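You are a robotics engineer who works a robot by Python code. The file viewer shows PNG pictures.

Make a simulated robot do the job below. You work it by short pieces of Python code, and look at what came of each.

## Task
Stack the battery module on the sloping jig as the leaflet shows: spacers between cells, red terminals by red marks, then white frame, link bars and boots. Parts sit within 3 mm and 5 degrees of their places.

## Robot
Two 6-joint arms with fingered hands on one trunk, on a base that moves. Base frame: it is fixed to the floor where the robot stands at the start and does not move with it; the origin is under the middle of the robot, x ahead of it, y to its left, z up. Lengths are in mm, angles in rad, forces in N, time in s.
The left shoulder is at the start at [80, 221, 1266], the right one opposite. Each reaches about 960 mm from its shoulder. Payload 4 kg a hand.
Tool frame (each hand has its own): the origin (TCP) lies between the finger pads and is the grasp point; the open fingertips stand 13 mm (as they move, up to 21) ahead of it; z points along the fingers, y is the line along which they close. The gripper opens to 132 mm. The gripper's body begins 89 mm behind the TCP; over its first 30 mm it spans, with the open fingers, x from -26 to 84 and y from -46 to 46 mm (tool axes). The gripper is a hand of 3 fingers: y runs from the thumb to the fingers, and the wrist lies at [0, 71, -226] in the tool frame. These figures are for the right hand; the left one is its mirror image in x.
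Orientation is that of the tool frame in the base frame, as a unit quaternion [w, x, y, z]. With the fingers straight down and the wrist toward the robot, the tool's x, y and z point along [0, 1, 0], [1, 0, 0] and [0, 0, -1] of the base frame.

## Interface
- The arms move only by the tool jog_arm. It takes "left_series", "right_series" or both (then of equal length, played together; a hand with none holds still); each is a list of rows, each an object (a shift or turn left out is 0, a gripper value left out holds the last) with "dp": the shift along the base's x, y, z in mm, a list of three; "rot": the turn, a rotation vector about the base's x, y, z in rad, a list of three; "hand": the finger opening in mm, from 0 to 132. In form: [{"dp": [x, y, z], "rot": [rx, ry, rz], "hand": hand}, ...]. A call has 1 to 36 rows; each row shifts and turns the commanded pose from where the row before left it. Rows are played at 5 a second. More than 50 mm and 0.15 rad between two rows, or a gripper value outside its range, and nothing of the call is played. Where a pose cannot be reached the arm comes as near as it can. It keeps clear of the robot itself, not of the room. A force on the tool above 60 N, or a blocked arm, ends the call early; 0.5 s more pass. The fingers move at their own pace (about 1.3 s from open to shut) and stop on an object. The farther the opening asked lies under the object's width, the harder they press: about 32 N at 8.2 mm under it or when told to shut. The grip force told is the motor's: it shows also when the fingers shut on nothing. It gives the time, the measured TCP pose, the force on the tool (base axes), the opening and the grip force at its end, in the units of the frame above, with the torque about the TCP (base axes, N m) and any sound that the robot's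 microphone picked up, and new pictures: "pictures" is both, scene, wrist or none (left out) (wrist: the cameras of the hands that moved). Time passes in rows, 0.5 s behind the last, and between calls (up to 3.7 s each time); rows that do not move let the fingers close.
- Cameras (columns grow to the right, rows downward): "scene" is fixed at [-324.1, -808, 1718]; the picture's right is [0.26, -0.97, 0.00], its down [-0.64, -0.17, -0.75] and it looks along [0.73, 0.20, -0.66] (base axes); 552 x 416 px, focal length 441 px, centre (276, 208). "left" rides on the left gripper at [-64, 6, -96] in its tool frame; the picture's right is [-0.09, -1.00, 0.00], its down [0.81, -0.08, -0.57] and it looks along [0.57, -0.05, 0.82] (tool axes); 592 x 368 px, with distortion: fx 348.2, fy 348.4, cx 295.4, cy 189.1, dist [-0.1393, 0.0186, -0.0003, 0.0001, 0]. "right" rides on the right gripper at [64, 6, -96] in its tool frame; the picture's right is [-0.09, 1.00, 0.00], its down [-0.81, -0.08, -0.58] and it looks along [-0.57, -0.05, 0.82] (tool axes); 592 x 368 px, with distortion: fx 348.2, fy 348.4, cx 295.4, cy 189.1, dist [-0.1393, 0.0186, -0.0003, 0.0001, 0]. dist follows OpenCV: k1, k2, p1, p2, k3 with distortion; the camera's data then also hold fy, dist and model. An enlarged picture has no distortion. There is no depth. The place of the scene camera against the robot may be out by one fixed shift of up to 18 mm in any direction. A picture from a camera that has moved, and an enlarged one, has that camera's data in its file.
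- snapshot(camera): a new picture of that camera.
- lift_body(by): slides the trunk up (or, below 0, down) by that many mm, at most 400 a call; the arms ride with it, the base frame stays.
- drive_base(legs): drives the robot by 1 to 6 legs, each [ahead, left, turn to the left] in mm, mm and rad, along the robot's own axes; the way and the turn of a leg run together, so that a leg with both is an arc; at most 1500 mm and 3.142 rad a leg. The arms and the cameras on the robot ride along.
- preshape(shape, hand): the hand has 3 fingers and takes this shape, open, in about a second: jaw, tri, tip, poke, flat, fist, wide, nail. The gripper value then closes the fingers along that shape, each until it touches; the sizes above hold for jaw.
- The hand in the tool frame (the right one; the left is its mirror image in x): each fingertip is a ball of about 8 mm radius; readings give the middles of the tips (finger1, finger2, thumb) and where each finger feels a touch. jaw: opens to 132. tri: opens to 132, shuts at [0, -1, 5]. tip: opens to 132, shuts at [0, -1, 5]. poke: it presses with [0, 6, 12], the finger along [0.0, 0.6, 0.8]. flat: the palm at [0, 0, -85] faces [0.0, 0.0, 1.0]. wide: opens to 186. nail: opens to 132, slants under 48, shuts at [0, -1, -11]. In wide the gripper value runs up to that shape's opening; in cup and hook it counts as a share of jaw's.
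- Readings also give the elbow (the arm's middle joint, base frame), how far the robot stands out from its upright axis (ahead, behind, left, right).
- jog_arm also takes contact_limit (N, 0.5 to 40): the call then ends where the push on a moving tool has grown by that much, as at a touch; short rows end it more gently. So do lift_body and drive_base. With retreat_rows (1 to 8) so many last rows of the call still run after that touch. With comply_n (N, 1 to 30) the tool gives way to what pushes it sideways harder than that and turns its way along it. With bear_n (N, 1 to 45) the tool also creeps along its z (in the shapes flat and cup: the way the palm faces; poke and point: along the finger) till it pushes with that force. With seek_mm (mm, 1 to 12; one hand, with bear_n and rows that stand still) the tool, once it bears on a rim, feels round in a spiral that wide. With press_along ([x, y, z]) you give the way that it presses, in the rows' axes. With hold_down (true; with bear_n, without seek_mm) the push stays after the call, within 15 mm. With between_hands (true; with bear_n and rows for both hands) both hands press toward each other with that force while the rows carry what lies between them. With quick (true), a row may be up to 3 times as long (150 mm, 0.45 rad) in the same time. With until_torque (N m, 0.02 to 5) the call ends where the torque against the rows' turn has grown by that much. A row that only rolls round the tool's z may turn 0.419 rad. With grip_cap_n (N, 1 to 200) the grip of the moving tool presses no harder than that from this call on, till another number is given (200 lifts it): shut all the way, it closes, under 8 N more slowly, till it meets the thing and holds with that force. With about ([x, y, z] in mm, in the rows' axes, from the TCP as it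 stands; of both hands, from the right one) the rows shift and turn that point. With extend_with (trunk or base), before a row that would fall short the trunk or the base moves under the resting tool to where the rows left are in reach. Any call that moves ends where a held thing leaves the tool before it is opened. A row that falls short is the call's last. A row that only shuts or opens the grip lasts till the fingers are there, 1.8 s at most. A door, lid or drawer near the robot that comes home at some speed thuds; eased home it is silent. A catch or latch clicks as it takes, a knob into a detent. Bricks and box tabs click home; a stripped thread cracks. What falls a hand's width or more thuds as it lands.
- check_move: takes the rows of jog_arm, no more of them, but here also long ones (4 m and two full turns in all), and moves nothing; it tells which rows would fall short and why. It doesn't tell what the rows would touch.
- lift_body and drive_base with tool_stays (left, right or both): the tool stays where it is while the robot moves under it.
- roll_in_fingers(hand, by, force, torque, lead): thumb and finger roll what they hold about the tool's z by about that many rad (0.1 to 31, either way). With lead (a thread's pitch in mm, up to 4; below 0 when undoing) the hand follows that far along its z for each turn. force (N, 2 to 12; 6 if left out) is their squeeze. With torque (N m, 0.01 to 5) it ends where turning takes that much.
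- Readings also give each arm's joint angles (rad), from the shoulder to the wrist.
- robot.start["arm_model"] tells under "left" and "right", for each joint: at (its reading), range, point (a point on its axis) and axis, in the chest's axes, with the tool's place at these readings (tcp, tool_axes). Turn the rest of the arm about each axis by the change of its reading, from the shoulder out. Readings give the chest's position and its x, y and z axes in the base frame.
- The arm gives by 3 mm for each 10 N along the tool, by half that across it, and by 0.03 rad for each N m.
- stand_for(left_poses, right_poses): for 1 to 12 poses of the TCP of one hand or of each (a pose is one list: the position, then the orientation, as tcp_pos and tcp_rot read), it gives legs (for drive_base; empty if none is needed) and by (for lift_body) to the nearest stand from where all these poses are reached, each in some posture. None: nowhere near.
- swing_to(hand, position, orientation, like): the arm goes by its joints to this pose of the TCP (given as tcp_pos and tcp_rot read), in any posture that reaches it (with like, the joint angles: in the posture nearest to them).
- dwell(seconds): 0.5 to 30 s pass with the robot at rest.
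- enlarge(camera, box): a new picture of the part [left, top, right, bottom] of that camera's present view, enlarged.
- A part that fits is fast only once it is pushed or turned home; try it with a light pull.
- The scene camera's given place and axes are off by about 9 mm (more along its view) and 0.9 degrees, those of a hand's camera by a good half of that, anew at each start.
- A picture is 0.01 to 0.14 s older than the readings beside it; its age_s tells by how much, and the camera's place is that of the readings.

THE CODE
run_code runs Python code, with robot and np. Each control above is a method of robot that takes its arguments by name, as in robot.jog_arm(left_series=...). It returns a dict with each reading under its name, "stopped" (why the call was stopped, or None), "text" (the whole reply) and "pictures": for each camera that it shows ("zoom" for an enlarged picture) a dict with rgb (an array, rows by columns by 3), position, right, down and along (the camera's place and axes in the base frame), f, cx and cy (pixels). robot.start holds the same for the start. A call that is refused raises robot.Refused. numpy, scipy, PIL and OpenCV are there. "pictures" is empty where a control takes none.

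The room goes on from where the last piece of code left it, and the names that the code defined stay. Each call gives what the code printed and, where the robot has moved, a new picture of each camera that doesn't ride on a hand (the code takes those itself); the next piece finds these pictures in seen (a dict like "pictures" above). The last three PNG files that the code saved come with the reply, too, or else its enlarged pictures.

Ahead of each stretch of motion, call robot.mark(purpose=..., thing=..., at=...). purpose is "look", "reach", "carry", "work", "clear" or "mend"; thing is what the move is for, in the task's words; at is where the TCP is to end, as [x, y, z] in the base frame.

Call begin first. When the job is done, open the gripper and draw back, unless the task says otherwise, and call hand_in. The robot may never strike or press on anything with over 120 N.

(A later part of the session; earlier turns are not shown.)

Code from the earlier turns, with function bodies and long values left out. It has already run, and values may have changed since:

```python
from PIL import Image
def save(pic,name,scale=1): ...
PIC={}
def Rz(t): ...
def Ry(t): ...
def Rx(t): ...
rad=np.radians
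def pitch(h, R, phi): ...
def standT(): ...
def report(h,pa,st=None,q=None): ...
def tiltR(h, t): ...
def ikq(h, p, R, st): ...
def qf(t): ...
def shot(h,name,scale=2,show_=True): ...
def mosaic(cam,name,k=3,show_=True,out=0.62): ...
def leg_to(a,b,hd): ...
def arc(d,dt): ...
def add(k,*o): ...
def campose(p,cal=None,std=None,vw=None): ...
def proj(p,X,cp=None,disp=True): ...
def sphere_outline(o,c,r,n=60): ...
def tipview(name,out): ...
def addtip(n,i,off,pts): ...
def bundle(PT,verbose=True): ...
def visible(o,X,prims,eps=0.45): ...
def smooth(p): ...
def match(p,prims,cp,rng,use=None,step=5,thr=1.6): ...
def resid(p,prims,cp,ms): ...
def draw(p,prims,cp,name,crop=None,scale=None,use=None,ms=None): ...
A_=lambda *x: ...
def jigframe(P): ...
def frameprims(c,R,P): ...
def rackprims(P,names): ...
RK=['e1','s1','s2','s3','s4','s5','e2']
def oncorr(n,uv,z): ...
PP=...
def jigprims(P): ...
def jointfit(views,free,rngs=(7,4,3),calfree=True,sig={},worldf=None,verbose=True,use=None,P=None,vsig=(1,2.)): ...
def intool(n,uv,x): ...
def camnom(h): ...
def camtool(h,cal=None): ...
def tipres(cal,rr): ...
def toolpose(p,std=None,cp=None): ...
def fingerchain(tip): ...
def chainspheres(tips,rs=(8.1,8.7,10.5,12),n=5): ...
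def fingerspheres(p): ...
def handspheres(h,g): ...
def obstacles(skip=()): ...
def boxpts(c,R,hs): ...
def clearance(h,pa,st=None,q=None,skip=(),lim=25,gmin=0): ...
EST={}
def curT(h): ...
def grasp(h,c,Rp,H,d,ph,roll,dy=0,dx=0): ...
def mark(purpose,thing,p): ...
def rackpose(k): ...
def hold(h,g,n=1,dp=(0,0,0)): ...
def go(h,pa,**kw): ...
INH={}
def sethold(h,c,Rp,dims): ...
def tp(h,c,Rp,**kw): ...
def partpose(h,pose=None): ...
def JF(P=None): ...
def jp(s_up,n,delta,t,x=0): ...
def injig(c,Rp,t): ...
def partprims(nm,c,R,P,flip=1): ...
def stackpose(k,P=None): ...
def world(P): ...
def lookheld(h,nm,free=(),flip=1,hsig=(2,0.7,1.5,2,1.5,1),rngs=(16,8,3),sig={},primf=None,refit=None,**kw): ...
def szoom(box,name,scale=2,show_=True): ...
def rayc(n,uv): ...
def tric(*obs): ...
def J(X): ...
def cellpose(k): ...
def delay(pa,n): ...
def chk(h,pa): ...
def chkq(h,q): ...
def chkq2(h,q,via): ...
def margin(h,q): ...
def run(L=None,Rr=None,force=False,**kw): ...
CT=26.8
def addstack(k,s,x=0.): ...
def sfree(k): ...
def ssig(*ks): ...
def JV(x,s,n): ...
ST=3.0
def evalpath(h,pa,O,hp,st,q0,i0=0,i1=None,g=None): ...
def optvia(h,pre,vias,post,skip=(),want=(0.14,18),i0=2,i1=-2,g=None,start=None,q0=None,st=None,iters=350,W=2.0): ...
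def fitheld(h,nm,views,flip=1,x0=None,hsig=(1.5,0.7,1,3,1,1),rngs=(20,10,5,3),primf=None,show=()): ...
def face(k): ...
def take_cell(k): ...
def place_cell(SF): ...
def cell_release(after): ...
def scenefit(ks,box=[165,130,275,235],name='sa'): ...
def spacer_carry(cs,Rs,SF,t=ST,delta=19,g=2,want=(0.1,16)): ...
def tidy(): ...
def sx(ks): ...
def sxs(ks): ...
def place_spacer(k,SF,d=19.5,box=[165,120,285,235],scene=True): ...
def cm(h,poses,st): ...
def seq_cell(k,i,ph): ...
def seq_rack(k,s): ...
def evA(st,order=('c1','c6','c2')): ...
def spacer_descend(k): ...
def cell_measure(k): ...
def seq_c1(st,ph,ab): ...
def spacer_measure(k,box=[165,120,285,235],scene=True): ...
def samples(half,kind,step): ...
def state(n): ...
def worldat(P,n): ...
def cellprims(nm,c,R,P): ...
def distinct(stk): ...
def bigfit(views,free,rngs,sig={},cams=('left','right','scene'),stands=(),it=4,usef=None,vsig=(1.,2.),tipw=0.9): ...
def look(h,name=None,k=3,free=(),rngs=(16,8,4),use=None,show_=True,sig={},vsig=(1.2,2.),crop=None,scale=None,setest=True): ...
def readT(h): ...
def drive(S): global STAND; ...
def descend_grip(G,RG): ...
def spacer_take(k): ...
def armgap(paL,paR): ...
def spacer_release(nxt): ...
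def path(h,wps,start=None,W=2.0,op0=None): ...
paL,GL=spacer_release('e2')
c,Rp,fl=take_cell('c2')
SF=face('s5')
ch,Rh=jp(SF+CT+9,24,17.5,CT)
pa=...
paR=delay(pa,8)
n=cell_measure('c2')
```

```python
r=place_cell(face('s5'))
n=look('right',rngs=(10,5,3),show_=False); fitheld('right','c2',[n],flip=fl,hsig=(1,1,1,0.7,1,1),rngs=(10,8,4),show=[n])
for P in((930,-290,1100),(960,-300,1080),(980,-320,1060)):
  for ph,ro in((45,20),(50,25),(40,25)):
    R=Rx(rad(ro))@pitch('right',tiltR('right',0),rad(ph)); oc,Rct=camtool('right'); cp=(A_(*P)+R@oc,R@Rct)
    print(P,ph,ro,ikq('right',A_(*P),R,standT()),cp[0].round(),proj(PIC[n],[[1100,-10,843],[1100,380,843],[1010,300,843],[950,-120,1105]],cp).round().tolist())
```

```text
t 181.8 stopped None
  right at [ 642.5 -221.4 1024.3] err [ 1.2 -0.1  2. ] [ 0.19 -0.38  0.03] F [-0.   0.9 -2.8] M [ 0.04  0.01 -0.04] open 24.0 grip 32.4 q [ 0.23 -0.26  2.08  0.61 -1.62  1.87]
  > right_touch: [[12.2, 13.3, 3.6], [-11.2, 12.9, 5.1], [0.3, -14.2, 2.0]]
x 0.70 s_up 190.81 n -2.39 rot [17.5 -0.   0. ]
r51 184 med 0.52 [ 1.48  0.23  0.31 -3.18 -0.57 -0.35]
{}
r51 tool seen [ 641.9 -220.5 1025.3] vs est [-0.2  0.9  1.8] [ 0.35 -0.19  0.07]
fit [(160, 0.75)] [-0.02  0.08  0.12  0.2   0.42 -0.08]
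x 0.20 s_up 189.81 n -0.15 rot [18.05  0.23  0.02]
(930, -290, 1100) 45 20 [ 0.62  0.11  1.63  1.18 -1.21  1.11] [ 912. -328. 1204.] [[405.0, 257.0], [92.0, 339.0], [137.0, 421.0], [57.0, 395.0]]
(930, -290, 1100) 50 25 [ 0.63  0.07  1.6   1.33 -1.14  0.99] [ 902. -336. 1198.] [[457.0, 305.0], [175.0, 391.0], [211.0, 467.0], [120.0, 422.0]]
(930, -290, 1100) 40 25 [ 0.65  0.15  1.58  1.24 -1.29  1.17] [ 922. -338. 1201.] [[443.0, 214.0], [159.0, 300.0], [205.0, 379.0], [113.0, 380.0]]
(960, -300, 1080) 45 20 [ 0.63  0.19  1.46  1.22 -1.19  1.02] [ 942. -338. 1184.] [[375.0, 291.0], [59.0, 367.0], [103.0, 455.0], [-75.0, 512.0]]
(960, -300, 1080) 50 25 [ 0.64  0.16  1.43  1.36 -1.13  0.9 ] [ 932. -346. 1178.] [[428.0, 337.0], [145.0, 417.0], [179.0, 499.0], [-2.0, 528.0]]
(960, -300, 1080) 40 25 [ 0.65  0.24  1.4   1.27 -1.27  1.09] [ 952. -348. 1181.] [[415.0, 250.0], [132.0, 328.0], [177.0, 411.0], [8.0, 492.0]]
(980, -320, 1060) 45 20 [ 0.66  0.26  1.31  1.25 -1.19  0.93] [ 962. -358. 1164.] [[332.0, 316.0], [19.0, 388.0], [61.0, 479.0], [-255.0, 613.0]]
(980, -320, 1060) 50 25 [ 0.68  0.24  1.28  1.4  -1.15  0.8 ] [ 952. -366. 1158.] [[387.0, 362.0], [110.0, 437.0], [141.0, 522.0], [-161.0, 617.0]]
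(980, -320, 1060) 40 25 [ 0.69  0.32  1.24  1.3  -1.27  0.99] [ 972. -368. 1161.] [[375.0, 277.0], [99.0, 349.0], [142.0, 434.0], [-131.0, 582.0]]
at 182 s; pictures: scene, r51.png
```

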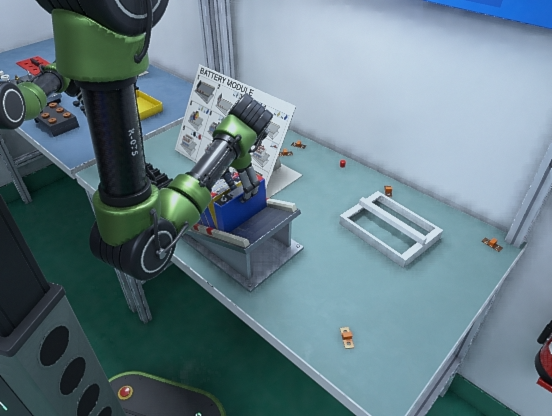

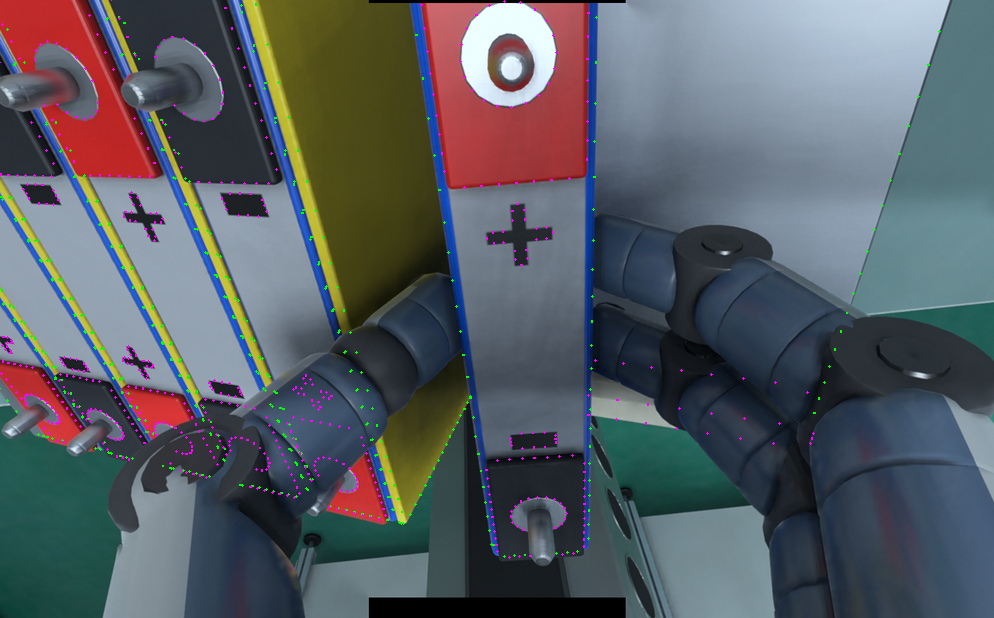

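```python
n=look('left',free=['e2_b','e2_a','e2_tilt','e2_yaw'],sig={'e2_b':0.7,'e2_a':0.5,'e2_tilt':0.7,'e2_yaw':0.5},scale=0.4)
cs,Rs=rackpose('e2'); GL,RGL=grasp('left',cs,Rs,90,12,15,5)
paL=path('left',[dict(p=GL+A_(0,0,10),R=RGL,v=10),dict(p=GL,v=6)],W=1); paL=paL+[(GL,RGL,paL[-1][2])]*2+[(GL,RGL,0.)]*4
PW=A_(980,-320,1060); RW=Rx(rad(25))@pitch('right',tiltR('right',0),rad(40))
paR=cell_release([dict(p=A_(740,-235,1090),g=46,R=pitch('right',EST['right'][1],rad(12))),dict(p=PW,R=RW)])
report('right',paR); clearance('right',paR)
mark('clear','sixth cell',PW)
r=run(L=delay(paL,8),Rr=paR); addstack('c2',face('s5')+CT/2)
scenefit(['c2'],box=[165,130,305,255])
nr=look('right')
```

```text
l52 63 med 1.43 [ 0.67 -0.69 -1.05  0.54  0.8   0.35]
{'e2_b': 323.76, 'e2_a': 619.68, 'e2_tilt': 1.01, 'e2_yaw': 0.77}
l52 tool seen [620.6 325.8 960.3] vs est [ 1.4 -0.   1. ] [-0.06 -0.44  0.15]
right rows 19 unreach 0 min margin 0.30 at 10 [ 0.17 -0.16  2.16  0.59 -1.71  1.98] min q4 1.24 max dq 0.18 elbow z 1198 end [ 0.69  0.32  1.24  1.3  -1.27  0.99]
  hand clear {'c6': (5.5, 5.5, 30), 'c6_gm': (23.3, 6.0, 30), 's5': (2.8, 5.5, 30)}
t 187.8 stopped None
  left at [617.5 320.3 930.4] err [-1.  -2.  -1.3] [-0.06  0.21 -0.23] F [0.5 0.3 0.9] M [0.05 0.01 0.03] open 12.0 grip 32.0 q [ 0.21  0.37  1.07  0.6  -1.65  0.79]
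  right at [ 982.4 -320.6 1054.4] err [ 2.4 -0.6 -5.6] [-0.34  0.17 -0.13] F [-0.9 -0.1  0. ] M [-0.01 -0.   -0.02] open 46.9 grip 0.0 q [ 0.69  0.31  1.23  1.3  -1.27  0.98]
  > left_touch: [[-12.1, 9.3, 4.6], [11.3, 8.3, 4.6], [0.1, -5.0, 3.0]]
sa 139 med 0.36 
{'c2_x': 0.75, 'c2_s': 176.48, 'c2_n': 0.23, 'c2_rx': 0.47, 'c2_ry': -0.02, 'c2_rz': -0.47}
r53 56 med 0.66 [ 0.36  0.34 -0.22  0.02  1.07  0.93]
{}
r53 tool seen [ 981.  -320.1 1054.8] vs est [-1.4  0.4  0.4] [-0.08  0.02  0.1 ]
at 188 s; pictures: scene, l52.png, sa.png, r53.png
```

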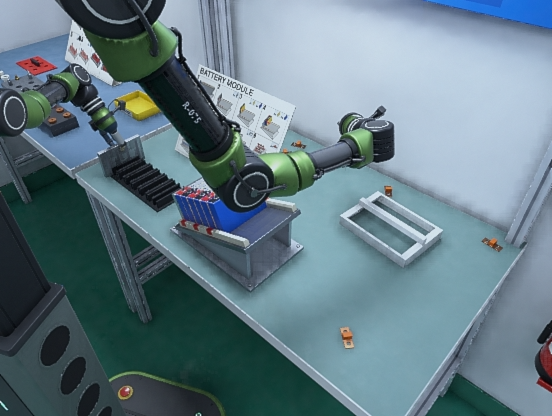

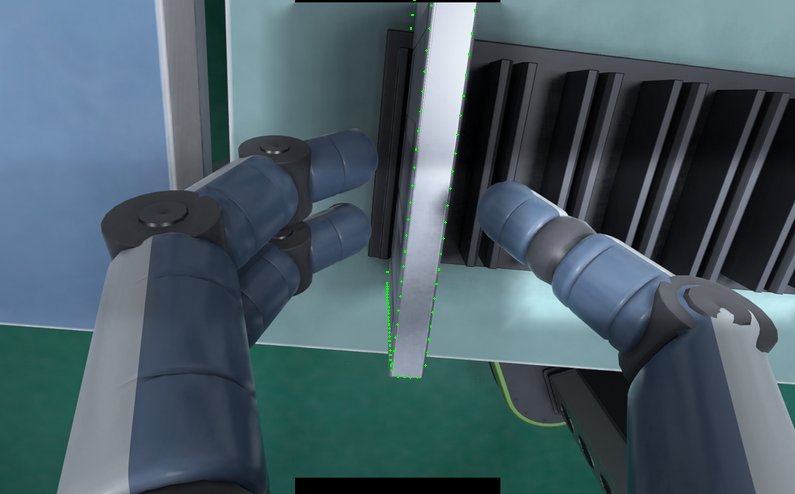

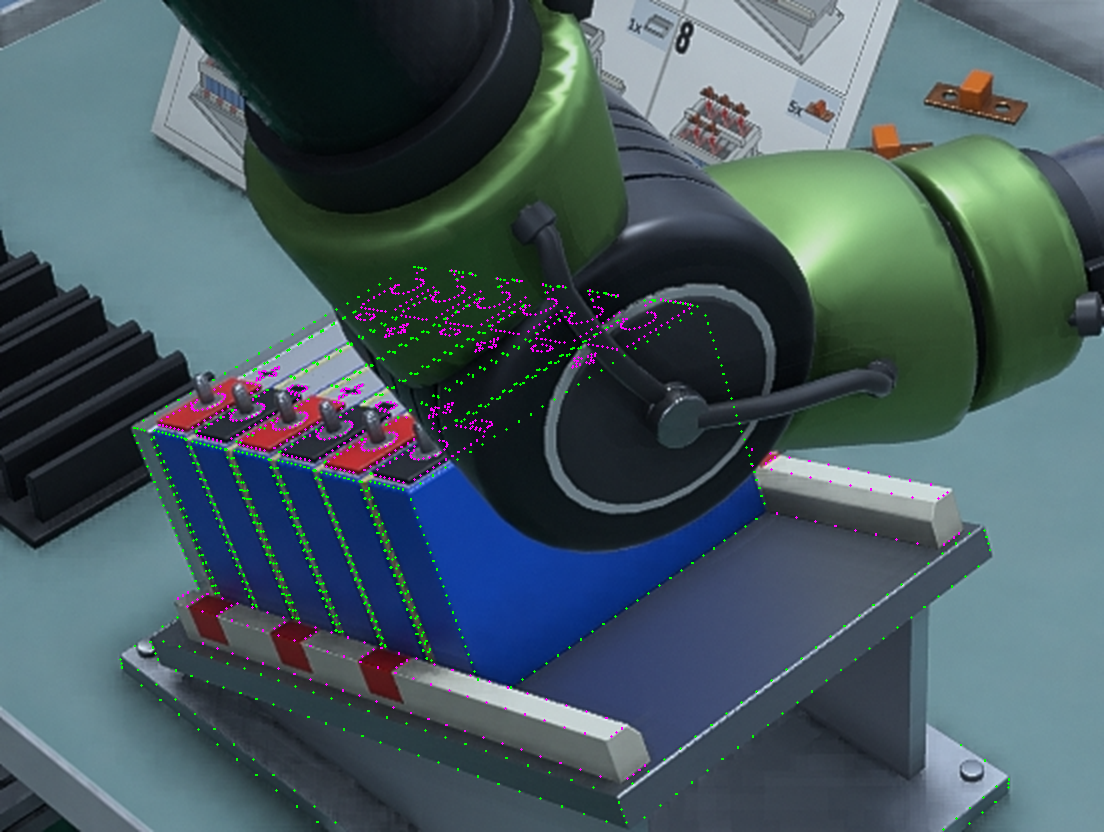

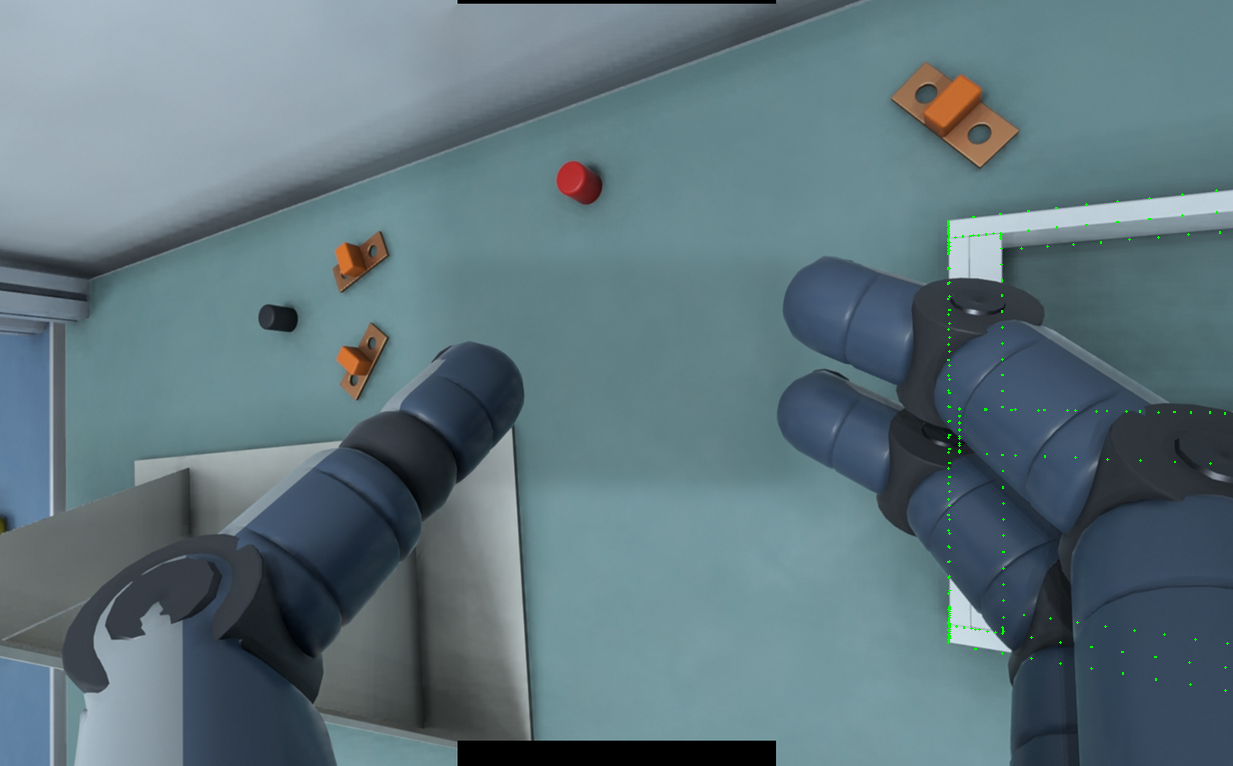

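```python
tidy(); PP.update(c2_s=176.9,c2_x=0.2,c2_rz=0.,e2_b=323.42,e2_a=619.86,e2_tilt=0.2,e2_yaw=0.5)
n=look('left',free=['e2_b','e2_tilt','e2_yaw'],sig={'e2_b':1.5,'e2_tilt':1.5,'e2_yaw':0.7},scale=0.4,rngs=(24,14,8,4))
cs,Rs=rackpose('e2'); sethold('left',cs,Rs,(147,14,90)); RK.remove('e2'); SF=face('c2'); print(INH['left'][0])
ch,Rh=jp(SF+14+9,23,19,14); top=JF()[0]+JV(0,SF-13,104)
paL=optvia('left',[tp('left',cs+A_(0,0,56),Rs,v=20)],[tp('left',A_(660,80,1005),Rx(rad(4))@Ry(rad(-6)),v=42),tp('left',A_(660,top[1]-25,top[2]+30),Rx(rad(0)),v=42)],[tp('left',ch+A_(0,-10,38),Rh,v=30),tp('left',ch,Rh,v=20)],i0=4,i1=-3,g=11,want=(0.1,18),iters=350)
report('left',paL); clearance('left',paL,gmin=11); print('gap',armgap(paL,[(*EST['right'],46.)]))
```

```text
l54 45 med 0.20 [ 0.2  -1.38  0.69  0.8   0.15 -0.15]
{'e2_b': 323.43, 'e2_tilt': 0.19, 'e2_yaw': 0.22}
l54 tool seen [617.4 320.9 929.5] vs est [-0.5 -0.3 -1.4] [-0.03  0.35 -0.23]
[17.91 -5.88 78.22]
opt (np.float64(0.19168905571354333), np.float64(18.104651434799724)) [[ -6.  -2.  -6.  -4.   6.   1.]
 [-15.   6.   4.  -1.  -0.   0.]]
left rows 23 unreach 0 min margin 0.19 at 6 [ 0.07  0.24  1.5   0.65 -1.82  1.09] min q4 1.04 max dq 0.11 elbow z 1210 end [-0.98  0.29  1.54  0.44 -1.32  2.  ]
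  hand clear {'c2': (22.3, 23.0, 1)}
  part clear {'deck': (23.0, 23.0), 'railn': (7.3, 23.0), 'railbn': (23.0, 23.0), 'railf': (7.3, 23.0), 'railbf': (23.0, 23.0), 'rackbase': (-11.5, 1.0), 'c6_sr': (24.0, 16.0), 'c6_sk': (24.7, 16.0), 'c2': (10.1, 23.0), 'c2_tr': (22.9, 18.5), 'c2_sr': (18.5, 17.5), 'c2_tk': (22.8, 18.5), 'c2_sk': (18.1, 17.5), 'table': (6.2, 0.0)}
gap 38
at 188 s; pictures: l54.png
```

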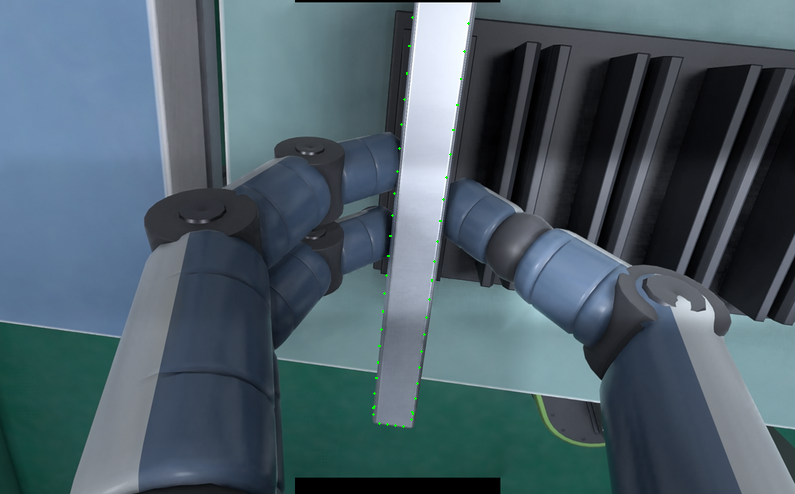

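```python
import inspect, types
fs=[(k,v) for k,v in globals().items() if isinstance(v,types.FunctionType)]
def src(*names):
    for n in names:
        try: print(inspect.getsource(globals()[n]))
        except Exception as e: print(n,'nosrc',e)
print([k for k,v in fs])
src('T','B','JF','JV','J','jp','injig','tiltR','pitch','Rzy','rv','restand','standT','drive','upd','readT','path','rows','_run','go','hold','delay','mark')
```

```text
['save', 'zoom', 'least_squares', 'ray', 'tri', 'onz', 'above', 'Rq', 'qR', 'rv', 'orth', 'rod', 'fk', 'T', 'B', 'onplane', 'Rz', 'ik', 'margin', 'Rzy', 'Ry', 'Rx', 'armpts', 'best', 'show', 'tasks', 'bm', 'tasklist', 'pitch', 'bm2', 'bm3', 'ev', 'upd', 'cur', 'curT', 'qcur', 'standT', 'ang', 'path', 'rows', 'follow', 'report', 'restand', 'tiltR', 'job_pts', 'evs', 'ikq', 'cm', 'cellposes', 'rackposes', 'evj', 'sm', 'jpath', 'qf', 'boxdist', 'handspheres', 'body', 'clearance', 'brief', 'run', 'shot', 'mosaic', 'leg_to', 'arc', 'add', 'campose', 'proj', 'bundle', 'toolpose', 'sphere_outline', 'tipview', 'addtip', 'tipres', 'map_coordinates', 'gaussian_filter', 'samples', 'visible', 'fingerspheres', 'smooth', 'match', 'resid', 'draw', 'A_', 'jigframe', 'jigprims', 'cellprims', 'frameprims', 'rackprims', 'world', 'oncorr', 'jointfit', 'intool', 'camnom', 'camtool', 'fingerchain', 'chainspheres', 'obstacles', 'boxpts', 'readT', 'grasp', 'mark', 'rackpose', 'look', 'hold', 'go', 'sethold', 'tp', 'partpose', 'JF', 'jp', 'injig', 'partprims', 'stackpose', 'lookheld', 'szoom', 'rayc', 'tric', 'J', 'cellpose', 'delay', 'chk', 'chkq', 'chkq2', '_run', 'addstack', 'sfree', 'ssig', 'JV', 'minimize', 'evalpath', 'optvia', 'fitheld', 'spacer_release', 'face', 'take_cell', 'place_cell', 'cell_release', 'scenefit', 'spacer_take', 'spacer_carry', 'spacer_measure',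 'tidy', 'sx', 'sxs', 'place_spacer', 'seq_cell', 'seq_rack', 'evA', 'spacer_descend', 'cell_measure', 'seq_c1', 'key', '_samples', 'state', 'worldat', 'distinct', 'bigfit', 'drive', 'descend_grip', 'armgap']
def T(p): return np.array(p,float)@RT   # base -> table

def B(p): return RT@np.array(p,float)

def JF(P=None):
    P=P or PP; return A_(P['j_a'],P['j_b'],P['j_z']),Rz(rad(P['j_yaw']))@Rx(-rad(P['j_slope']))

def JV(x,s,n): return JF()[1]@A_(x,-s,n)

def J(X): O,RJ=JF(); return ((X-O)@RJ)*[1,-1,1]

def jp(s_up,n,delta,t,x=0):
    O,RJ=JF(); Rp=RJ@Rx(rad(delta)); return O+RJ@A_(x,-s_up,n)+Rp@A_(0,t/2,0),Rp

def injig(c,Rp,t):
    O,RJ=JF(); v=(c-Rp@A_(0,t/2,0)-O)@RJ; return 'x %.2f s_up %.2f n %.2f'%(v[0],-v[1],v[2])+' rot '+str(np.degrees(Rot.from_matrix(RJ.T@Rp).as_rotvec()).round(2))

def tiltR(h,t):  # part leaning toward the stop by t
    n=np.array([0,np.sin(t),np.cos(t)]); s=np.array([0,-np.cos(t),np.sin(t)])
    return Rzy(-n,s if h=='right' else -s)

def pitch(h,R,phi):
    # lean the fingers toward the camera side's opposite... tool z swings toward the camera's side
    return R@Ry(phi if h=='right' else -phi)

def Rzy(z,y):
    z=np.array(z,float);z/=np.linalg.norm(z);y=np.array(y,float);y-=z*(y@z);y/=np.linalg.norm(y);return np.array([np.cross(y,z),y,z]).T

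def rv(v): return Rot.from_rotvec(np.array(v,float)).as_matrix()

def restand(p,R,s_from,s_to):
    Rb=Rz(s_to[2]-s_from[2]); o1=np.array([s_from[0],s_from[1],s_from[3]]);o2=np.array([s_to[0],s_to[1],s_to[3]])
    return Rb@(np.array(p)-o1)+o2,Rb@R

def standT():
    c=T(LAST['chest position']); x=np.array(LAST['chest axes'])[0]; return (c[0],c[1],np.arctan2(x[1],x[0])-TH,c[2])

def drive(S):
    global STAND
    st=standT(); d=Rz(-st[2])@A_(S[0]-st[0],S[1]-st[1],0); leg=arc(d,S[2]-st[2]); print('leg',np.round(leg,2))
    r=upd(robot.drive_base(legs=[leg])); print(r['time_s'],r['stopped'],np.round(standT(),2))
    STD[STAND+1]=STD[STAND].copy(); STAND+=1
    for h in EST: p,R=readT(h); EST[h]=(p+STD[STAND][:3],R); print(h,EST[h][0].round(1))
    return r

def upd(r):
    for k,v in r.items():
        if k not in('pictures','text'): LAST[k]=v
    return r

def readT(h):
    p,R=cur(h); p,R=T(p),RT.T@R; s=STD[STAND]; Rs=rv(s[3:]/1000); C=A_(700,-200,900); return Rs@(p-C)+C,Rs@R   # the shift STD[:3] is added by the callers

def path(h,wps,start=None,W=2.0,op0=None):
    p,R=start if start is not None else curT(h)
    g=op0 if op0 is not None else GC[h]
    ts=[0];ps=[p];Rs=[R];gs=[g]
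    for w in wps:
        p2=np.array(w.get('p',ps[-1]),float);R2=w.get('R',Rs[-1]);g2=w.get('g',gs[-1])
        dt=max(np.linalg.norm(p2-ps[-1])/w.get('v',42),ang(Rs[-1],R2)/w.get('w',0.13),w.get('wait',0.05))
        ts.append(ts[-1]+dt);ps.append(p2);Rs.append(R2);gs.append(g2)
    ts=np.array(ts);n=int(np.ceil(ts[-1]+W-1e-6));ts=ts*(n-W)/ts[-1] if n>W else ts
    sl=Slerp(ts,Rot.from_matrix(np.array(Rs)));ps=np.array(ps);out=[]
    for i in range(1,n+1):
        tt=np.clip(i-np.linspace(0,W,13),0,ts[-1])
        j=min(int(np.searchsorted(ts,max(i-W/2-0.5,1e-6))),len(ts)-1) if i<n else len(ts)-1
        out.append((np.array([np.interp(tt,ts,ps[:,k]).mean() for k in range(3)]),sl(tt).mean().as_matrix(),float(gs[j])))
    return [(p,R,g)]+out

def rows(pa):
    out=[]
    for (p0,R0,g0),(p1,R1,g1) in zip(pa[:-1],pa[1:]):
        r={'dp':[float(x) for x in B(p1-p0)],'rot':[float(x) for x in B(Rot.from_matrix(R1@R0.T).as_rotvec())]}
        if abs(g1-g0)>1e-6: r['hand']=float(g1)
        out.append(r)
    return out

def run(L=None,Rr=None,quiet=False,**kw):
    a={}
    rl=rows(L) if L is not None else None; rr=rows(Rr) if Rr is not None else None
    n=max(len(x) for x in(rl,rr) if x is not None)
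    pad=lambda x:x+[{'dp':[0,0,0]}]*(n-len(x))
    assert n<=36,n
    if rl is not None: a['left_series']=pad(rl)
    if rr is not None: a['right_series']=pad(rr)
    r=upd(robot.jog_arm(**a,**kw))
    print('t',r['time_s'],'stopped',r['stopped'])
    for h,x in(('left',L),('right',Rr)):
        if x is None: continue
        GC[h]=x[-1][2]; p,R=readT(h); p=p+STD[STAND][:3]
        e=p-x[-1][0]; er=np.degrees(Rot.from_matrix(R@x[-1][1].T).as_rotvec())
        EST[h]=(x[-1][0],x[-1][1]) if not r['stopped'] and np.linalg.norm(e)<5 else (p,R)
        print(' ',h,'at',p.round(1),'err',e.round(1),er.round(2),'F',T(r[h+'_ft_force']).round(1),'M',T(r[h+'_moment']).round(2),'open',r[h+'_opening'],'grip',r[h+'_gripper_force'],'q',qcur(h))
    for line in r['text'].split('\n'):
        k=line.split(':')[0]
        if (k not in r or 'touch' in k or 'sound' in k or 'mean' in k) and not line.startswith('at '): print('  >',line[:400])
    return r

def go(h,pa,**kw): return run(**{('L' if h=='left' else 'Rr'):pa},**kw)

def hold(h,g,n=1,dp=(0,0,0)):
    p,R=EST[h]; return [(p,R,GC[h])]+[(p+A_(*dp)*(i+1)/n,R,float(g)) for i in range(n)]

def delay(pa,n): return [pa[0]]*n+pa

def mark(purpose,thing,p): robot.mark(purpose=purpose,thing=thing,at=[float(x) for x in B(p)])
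at 188 s; pictures: none, as the robot has not moved
```

```python
SF=face('c2'); print(SF)
report('left',paL); clearance('left',paL); print(chk('left',paL))
print(injig(*partpose('left',paL[-1]),14), paL[0][0], EST['left'][0])
mark('carry','end plate',paL[-1][0])
r=run(L=paL)
n=look('left',show_=False); szoom([165,120,305,255],'sa',show_=False)
fitheld('left','e2',[n,'sa'],rngs=(20,14,8,4,3),show=[n,'sa'])
```

```text
190.3
left rows 23 unreach 0 min margin 0.19 at 6 [ 0.07  0.24  1.5   0.65 -1.82  1.09] min q4 1.04 max dq 0.11 elbow z 1210 end [-0.98  0.29  1.54  0.44 -1.32  2.  ]
  hand clear {'c2': (23.9, 23.0, 3)}
  part clear {'deck': (23.0, 23.0), 'railn': (7.3, 23.0), 'railbn': (23.0, 23.0), 'railf': (7.3, 23.0), 'railbf': (23.0, 23.0), 'rackbase': (-11.5, 1.0), 'c6_sr': (24.0, 16.0), 'c6_sk': (24.7, 16.0), 'c2': (10.1, 23.0), 'c2_tr': (22.9, 18.5), 'c2_sr': (18.5, 17.5), 'c2_tk': (22.8, 18.5), 'c2_sk': (18.1, 17.5), 'table': (6.2, 0.0)}
every row is in reach
x 0.00 s_up 213.30 n 23.00 rot [19. -0. -0.] [617.43 320.9  929.52] [617.43 320.9  929.52]
t 193.6 stopped None
  left at [ 639.7 -245.9 1058.8] err [ 0.9 -1.5  4. ] [ 0.04 -0.15  0.17] F [ 0.9  0.2 -1.6] M [-0.03 -0.04 -0.04] open 11.7 grip 31.7 q [-0.98  0.28  1.55  0.43 -1.32  2.01]
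  > left_touch: [[-12.4, 8.3, 4.2], [10.9, 7.6, 3.7], [0.2, -6.3, 3.4]]
l55 238 med 0.38 [ 0.48 -0.27  1.76 -1.46 -2.53 -0.62]
{}
l55 tool seen [ 639.2 -244.7 1057.3] vs est [-0.2  0.6  0.1] [ 0.1  -0.03 -0.01]
fit [(82, 0.25), (80, 0.68)] [-0.01 -0.48 -0.1   2.83  0.28 -0.08]
x -0.06 s_up 210.82 n 26.14 rot [21.94  0.26 -0.04]
at 194 s; pictures: scene, l55.png, sa.png
```

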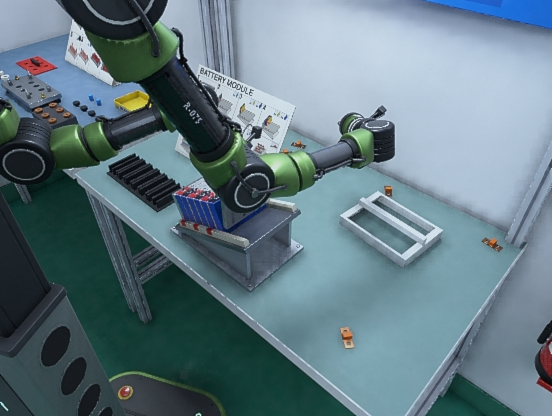

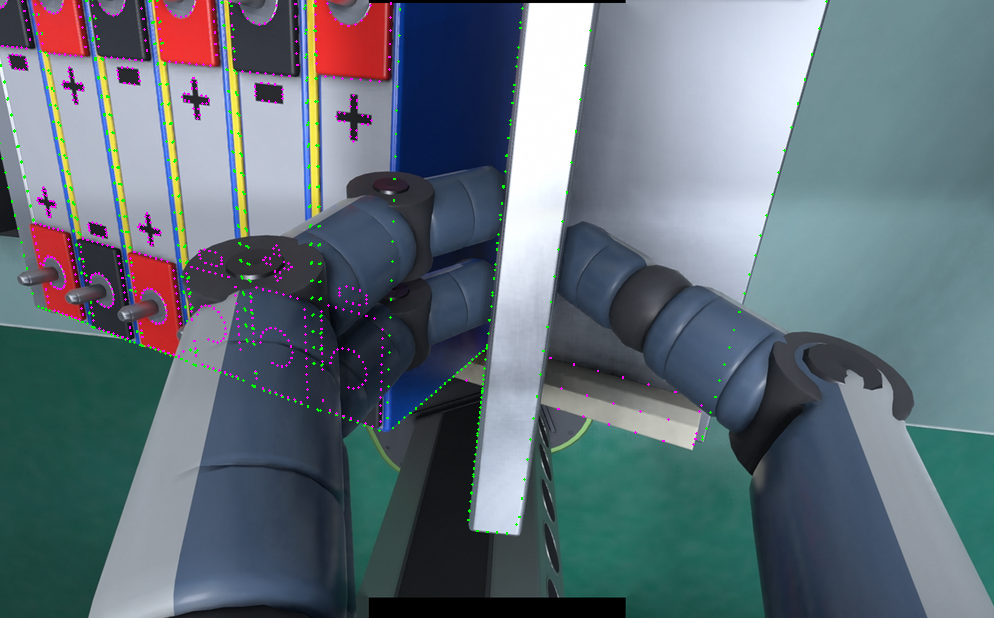

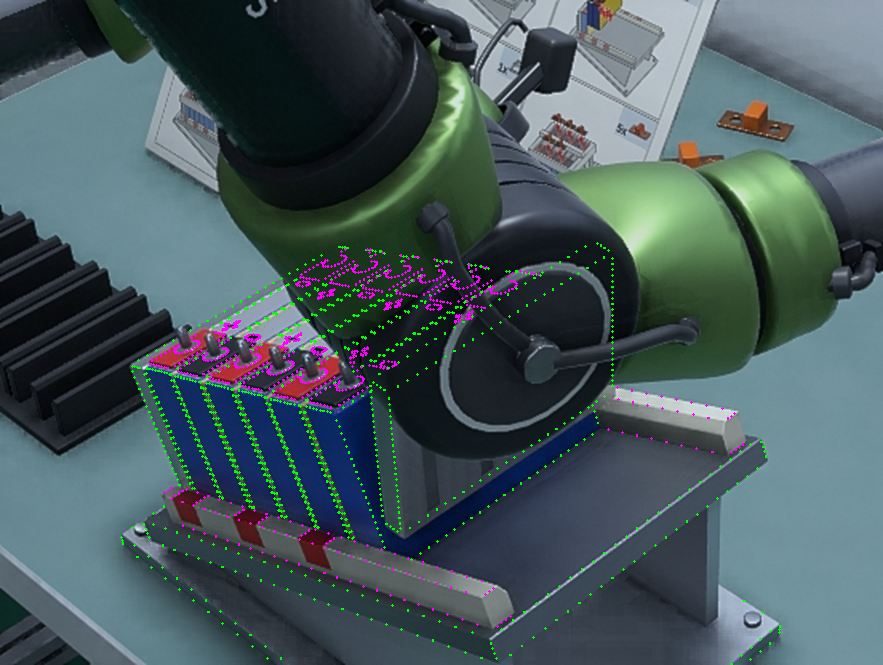

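```python
d=19.5
pa=path('left',[tp('left',*jp(SF+14+3.5,15,d,14),v=6),tp('left',*jp(SF+14+0.7,5,d,14),v=5),tp('left',*jp(SF+14+0.1,-2.5,d,14),v=3)],W=0.8)
report('left',pa); clearance('left',pa)
mark('carry','end plate',pa[-1][0])
r=go('left',pa,contact_limit=5)
n=look('left',show_=False,rngs=(10,5,3)); szoom([165,120,305,255],'sa',show_=False)
fitheld('left','e2',[n,'sa'],rngs=(14,8,4,3),show=[n,'sa'])
```

```text
left rows 8 unreach 0 min margin 0.68 at 0 [-0.98  0.29  1.55  0.44 -1.32  2.  ] min q4 1.49 max dq 0.02 elbow z 1224 end [-0.96  0.26  1.49  0.49 -1.23  1.95]
  hand clear {'c2': (3.0, 8.0, 5), 'c2_tr': (21.9, 8.0, 20), 'c2_tk': (12.0, 8.0, 6), 'c2_gm': (12.9, 8.0, 5)}
  part clear {'deck': (-2.5, 8.0), 'railn': (4.9, 8.0), 'railbn': (1.0, 6.5), 'railf': (4.9, 8.0), 'railbf': (1.0, 6.5), 'c2': (1.3, 8.0)}
t 195.9 stopped stopped in row 8 (left hand): the force on the tool changed by as much as was asked; the commanded pose now lies on the row's line, as far along as the tool got
  left at [ 639.7 -243.6 1031.1] err [0.8 1.8 3.1] [ 0.12 -0.3  -0.1 ] F [ 0.3 -0.3 -2. ] M [-0.02 -0.05  0.  ] open 11.7 grip 32.5 q [-0.96  0.26  1.51  0.48 -1.24  1.96]
  > left_touch: [[-11.9, 8.2, 3.1], [10.6, 8.0, 3.3], [-0.1, -6.4, 3.2]]
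l56 100 med 0.43 [-0.16 -1.63  0.07  0.64 -1.5   1.31]
{}
l56 tool seen [ 639.3 -243.2 1031.3] vs est [-0.4  0.4  0.2] [-0.01  0.2   0.04]
fit [(81, 0.27), (100, 0.4)] [-0.31 -0.3  -0.17 -0.06 -0.26  0.27]
x 0.62 s_up 203.61 n 1.12 rot [19.55 -0.39  0.14]
at 196 s; pictures: scene, l56.png, sa.png
```

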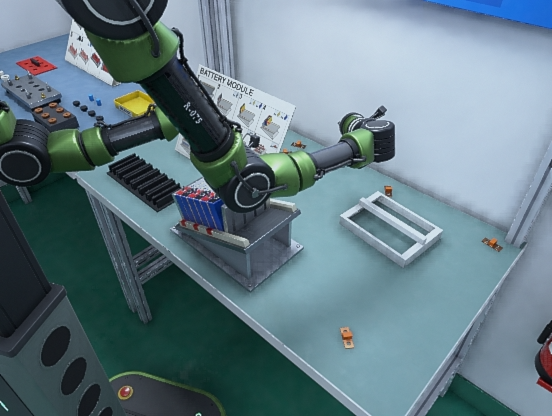

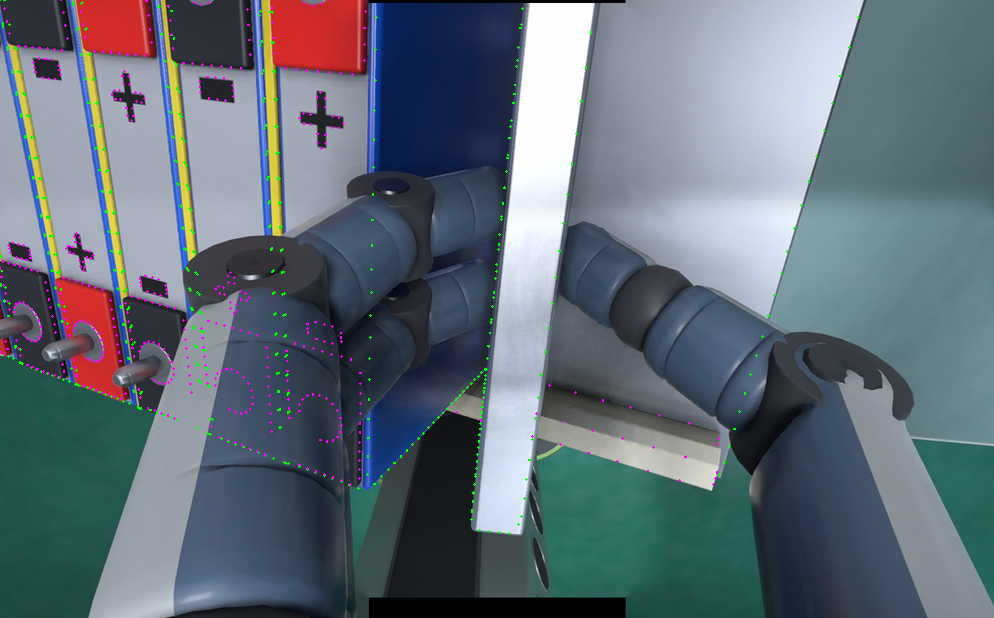

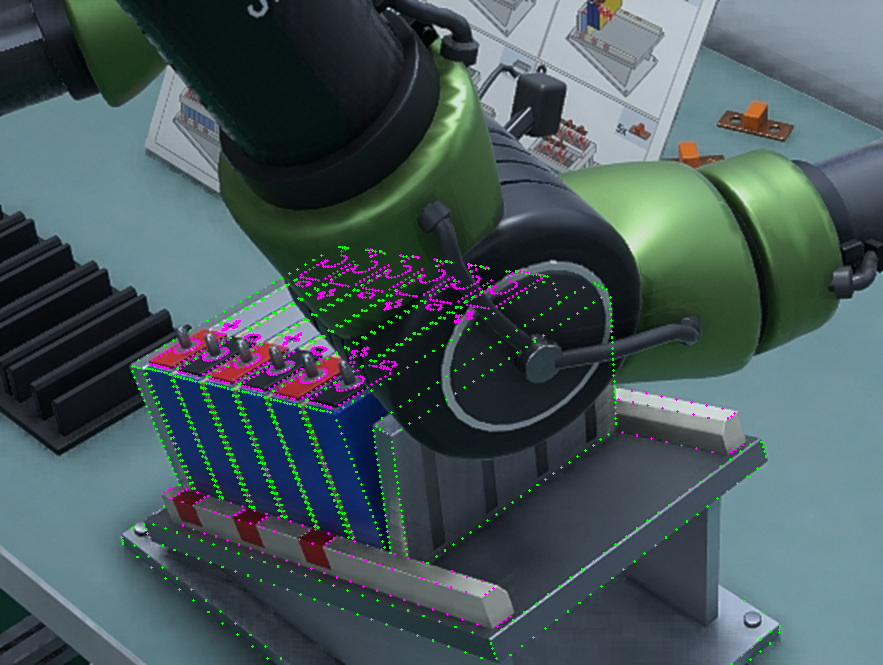

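```python
def szoom6(box,name,scale=1):
    z=szoom(box,name,scale=scale,show_=False); print(name,z['rgb'].shape,z['f']); return z
z1=szoom6([270,120,345,175],'Z1'); z2=szoom6([335,175,445,270],'Z2'); z3=szoom6([465,222,525,267],'Z3'); z4=szoom6([318,315,378,360],'Z4')
im=Image.new('RGB',(1400,1000))
for z,xy,s in((z1,(0,0),1.25),(z2,(700,0),1.25),(z3,(0,520),1.15),(z4,(700,520),1.15)):
    i=Image.fromarray(z['rgb']); im.paste(i.resize((int(i.width*s),int(i.height*s)),Image.LANCZOS),xy)
im.save('m.png')
save(PIC['r53'],'r53.png',0.8)
print(PIC['r53']['rgb'].shape,PIC['r53']['scale'])
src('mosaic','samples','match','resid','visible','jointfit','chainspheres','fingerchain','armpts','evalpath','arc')
```

```text
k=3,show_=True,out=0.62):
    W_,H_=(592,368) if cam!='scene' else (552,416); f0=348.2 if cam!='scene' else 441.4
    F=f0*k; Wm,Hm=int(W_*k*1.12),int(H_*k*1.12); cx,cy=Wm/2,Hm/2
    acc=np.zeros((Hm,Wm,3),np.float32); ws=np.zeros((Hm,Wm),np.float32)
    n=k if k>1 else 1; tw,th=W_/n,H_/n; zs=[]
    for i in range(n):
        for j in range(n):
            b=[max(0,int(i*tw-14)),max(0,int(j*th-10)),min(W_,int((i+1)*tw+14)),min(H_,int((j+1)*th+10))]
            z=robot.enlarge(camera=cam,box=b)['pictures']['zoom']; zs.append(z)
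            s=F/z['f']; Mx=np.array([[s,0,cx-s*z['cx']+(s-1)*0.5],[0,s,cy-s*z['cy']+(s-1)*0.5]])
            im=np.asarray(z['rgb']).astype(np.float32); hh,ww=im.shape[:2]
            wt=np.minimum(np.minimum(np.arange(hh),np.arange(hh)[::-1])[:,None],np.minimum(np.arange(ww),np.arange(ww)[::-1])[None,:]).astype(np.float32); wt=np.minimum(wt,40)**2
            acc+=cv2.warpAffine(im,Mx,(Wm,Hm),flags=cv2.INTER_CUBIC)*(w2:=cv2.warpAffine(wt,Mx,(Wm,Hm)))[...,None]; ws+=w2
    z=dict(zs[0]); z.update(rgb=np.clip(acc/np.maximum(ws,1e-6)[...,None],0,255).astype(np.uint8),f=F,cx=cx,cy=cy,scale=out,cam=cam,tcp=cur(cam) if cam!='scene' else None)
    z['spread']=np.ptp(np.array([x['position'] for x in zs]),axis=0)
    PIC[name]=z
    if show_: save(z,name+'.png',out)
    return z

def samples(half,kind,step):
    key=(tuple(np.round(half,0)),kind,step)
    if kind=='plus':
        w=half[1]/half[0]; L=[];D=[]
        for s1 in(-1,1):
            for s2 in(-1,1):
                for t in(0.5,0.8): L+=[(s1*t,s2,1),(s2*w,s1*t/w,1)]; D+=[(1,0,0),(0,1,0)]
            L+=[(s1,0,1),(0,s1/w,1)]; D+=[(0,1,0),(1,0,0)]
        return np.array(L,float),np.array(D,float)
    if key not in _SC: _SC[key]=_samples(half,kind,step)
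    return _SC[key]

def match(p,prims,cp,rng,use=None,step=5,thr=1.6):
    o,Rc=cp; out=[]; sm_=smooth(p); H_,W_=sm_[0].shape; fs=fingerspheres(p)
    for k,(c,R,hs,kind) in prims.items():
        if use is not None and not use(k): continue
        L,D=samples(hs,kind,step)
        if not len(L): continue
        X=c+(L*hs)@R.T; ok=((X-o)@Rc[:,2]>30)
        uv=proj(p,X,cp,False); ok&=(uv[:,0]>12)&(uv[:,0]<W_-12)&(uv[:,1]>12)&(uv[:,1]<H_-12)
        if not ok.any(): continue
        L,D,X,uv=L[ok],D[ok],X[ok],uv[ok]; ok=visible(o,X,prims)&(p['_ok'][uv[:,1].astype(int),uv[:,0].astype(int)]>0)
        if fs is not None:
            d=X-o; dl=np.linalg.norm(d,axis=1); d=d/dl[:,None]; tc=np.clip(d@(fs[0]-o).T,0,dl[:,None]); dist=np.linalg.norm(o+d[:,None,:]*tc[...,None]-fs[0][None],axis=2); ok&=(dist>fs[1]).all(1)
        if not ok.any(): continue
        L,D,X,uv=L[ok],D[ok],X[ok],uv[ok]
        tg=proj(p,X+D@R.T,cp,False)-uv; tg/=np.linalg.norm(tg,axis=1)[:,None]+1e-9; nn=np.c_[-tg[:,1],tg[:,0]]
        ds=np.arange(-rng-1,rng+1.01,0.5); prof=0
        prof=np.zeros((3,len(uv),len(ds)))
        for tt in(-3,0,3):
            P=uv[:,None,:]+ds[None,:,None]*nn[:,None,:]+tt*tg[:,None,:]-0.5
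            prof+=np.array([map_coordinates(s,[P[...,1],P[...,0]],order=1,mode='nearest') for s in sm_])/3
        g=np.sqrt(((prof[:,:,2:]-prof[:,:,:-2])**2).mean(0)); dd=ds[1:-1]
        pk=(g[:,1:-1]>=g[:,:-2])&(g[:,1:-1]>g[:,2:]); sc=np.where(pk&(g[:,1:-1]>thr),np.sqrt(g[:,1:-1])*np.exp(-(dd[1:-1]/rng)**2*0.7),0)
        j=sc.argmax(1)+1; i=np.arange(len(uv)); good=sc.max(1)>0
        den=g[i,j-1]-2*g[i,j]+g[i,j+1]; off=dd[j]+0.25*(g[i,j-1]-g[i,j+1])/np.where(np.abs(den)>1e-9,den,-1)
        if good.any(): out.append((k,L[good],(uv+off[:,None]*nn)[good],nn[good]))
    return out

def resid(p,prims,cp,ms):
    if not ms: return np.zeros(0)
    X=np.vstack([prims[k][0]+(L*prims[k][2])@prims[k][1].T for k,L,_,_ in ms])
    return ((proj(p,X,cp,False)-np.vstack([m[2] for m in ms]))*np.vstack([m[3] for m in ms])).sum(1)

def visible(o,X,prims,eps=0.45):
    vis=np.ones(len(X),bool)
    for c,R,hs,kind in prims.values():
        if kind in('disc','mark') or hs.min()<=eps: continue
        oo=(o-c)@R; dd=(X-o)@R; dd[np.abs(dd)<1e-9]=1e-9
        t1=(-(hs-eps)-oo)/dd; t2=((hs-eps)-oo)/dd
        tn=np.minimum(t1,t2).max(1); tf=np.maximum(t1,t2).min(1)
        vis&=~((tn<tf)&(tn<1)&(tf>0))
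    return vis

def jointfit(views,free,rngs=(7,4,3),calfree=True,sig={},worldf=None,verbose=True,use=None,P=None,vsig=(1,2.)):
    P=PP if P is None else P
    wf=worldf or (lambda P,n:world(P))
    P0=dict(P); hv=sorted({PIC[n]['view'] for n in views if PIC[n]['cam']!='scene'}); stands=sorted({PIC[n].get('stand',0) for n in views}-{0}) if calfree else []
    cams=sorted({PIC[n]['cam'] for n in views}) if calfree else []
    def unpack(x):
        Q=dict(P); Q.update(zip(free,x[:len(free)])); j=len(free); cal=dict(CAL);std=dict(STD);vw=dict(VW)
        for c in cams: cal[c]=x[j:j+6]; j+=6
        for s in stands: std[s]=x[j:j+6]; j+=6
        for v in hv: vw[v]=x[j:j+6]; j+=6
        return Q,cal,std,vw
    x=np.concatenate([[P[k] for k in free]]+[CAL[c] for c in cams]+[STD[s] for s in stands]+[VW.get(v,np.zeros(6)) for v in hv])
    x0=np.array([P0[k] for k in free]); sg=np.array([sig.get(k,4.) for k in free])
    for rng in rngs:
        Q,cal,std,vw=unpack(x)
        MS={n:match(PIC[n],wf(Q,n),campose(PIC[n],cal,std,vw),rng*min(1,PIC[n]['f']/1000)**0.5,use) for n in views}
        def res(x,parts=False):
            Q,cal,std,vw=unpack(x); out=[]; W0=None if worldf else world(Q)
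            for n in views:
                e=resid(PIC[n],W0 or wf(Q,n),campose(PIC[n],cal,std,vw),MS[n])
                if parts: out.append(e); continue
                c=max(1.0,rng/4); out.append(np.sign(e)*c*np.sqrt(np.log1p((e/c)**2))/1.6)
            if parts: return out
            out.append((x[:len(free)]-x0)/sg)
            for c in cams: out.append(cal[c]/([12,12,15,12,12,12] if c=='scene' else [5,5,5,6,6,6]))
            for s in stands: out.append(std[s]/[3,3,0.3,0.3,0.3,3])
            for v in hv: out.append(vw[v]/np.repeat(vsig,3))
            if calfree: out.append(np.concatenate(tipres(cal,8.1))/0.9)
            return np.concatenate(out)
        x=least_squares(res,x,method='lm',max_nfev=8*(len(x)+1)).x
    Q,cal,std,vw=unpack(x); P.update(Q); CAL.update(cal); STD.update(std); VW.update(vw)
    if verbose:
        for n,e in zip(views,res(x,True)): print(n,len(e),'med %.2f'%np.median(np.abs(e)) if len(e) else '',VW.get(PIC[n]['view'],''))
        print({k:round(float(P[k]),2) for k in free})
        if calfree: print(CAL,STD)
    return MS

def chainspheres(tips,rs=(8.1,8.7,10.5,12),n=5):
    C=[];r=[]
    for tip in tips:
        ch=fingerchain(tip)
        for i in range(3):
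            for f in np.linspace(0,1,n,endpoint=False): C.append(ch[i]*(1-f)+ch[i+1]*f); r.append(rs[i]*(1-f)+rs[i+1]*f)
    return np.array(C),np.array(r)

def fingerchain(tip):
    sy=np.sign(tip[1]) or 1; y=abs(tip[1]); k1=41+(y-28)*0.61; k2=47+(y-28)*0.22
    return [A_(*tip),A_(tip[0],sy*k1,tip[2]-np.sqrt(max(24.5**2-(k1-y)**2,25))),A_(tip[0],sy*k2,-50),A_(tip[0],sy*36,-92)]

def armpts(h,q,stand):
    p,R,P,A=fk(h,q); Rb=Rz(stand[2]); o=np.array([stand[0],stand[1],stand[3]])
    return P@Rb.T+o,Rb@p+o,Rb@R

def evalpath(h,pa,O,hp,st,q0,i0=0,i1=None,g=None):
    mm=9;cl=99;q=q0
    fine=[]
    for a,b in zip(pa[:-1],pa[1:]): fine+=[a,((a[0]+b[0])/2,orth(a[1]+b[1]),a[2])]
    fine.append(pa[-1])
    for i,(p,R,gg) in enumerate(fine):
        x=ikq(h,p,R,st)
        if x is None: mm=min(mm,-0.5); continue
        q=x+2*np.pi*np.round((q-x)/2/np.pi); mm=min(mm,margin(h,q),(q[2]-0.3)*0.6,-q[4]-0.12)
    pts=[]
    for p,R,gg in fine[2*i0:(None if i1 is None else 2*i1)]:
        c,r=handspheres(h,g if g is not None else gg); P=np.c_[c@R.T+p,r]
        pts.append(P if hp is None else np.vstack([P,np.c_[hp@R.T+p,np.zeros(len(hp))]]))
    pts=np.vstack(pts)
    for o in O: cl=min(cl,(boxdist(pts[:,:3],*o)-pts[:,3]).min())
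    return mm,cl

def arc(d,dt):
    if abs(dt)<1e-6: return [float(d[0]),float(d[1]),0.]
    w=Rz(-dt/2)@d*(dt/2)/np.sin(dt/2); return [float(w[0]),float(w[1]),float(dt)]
at 196 s; pictures: m.png, r53.png
```

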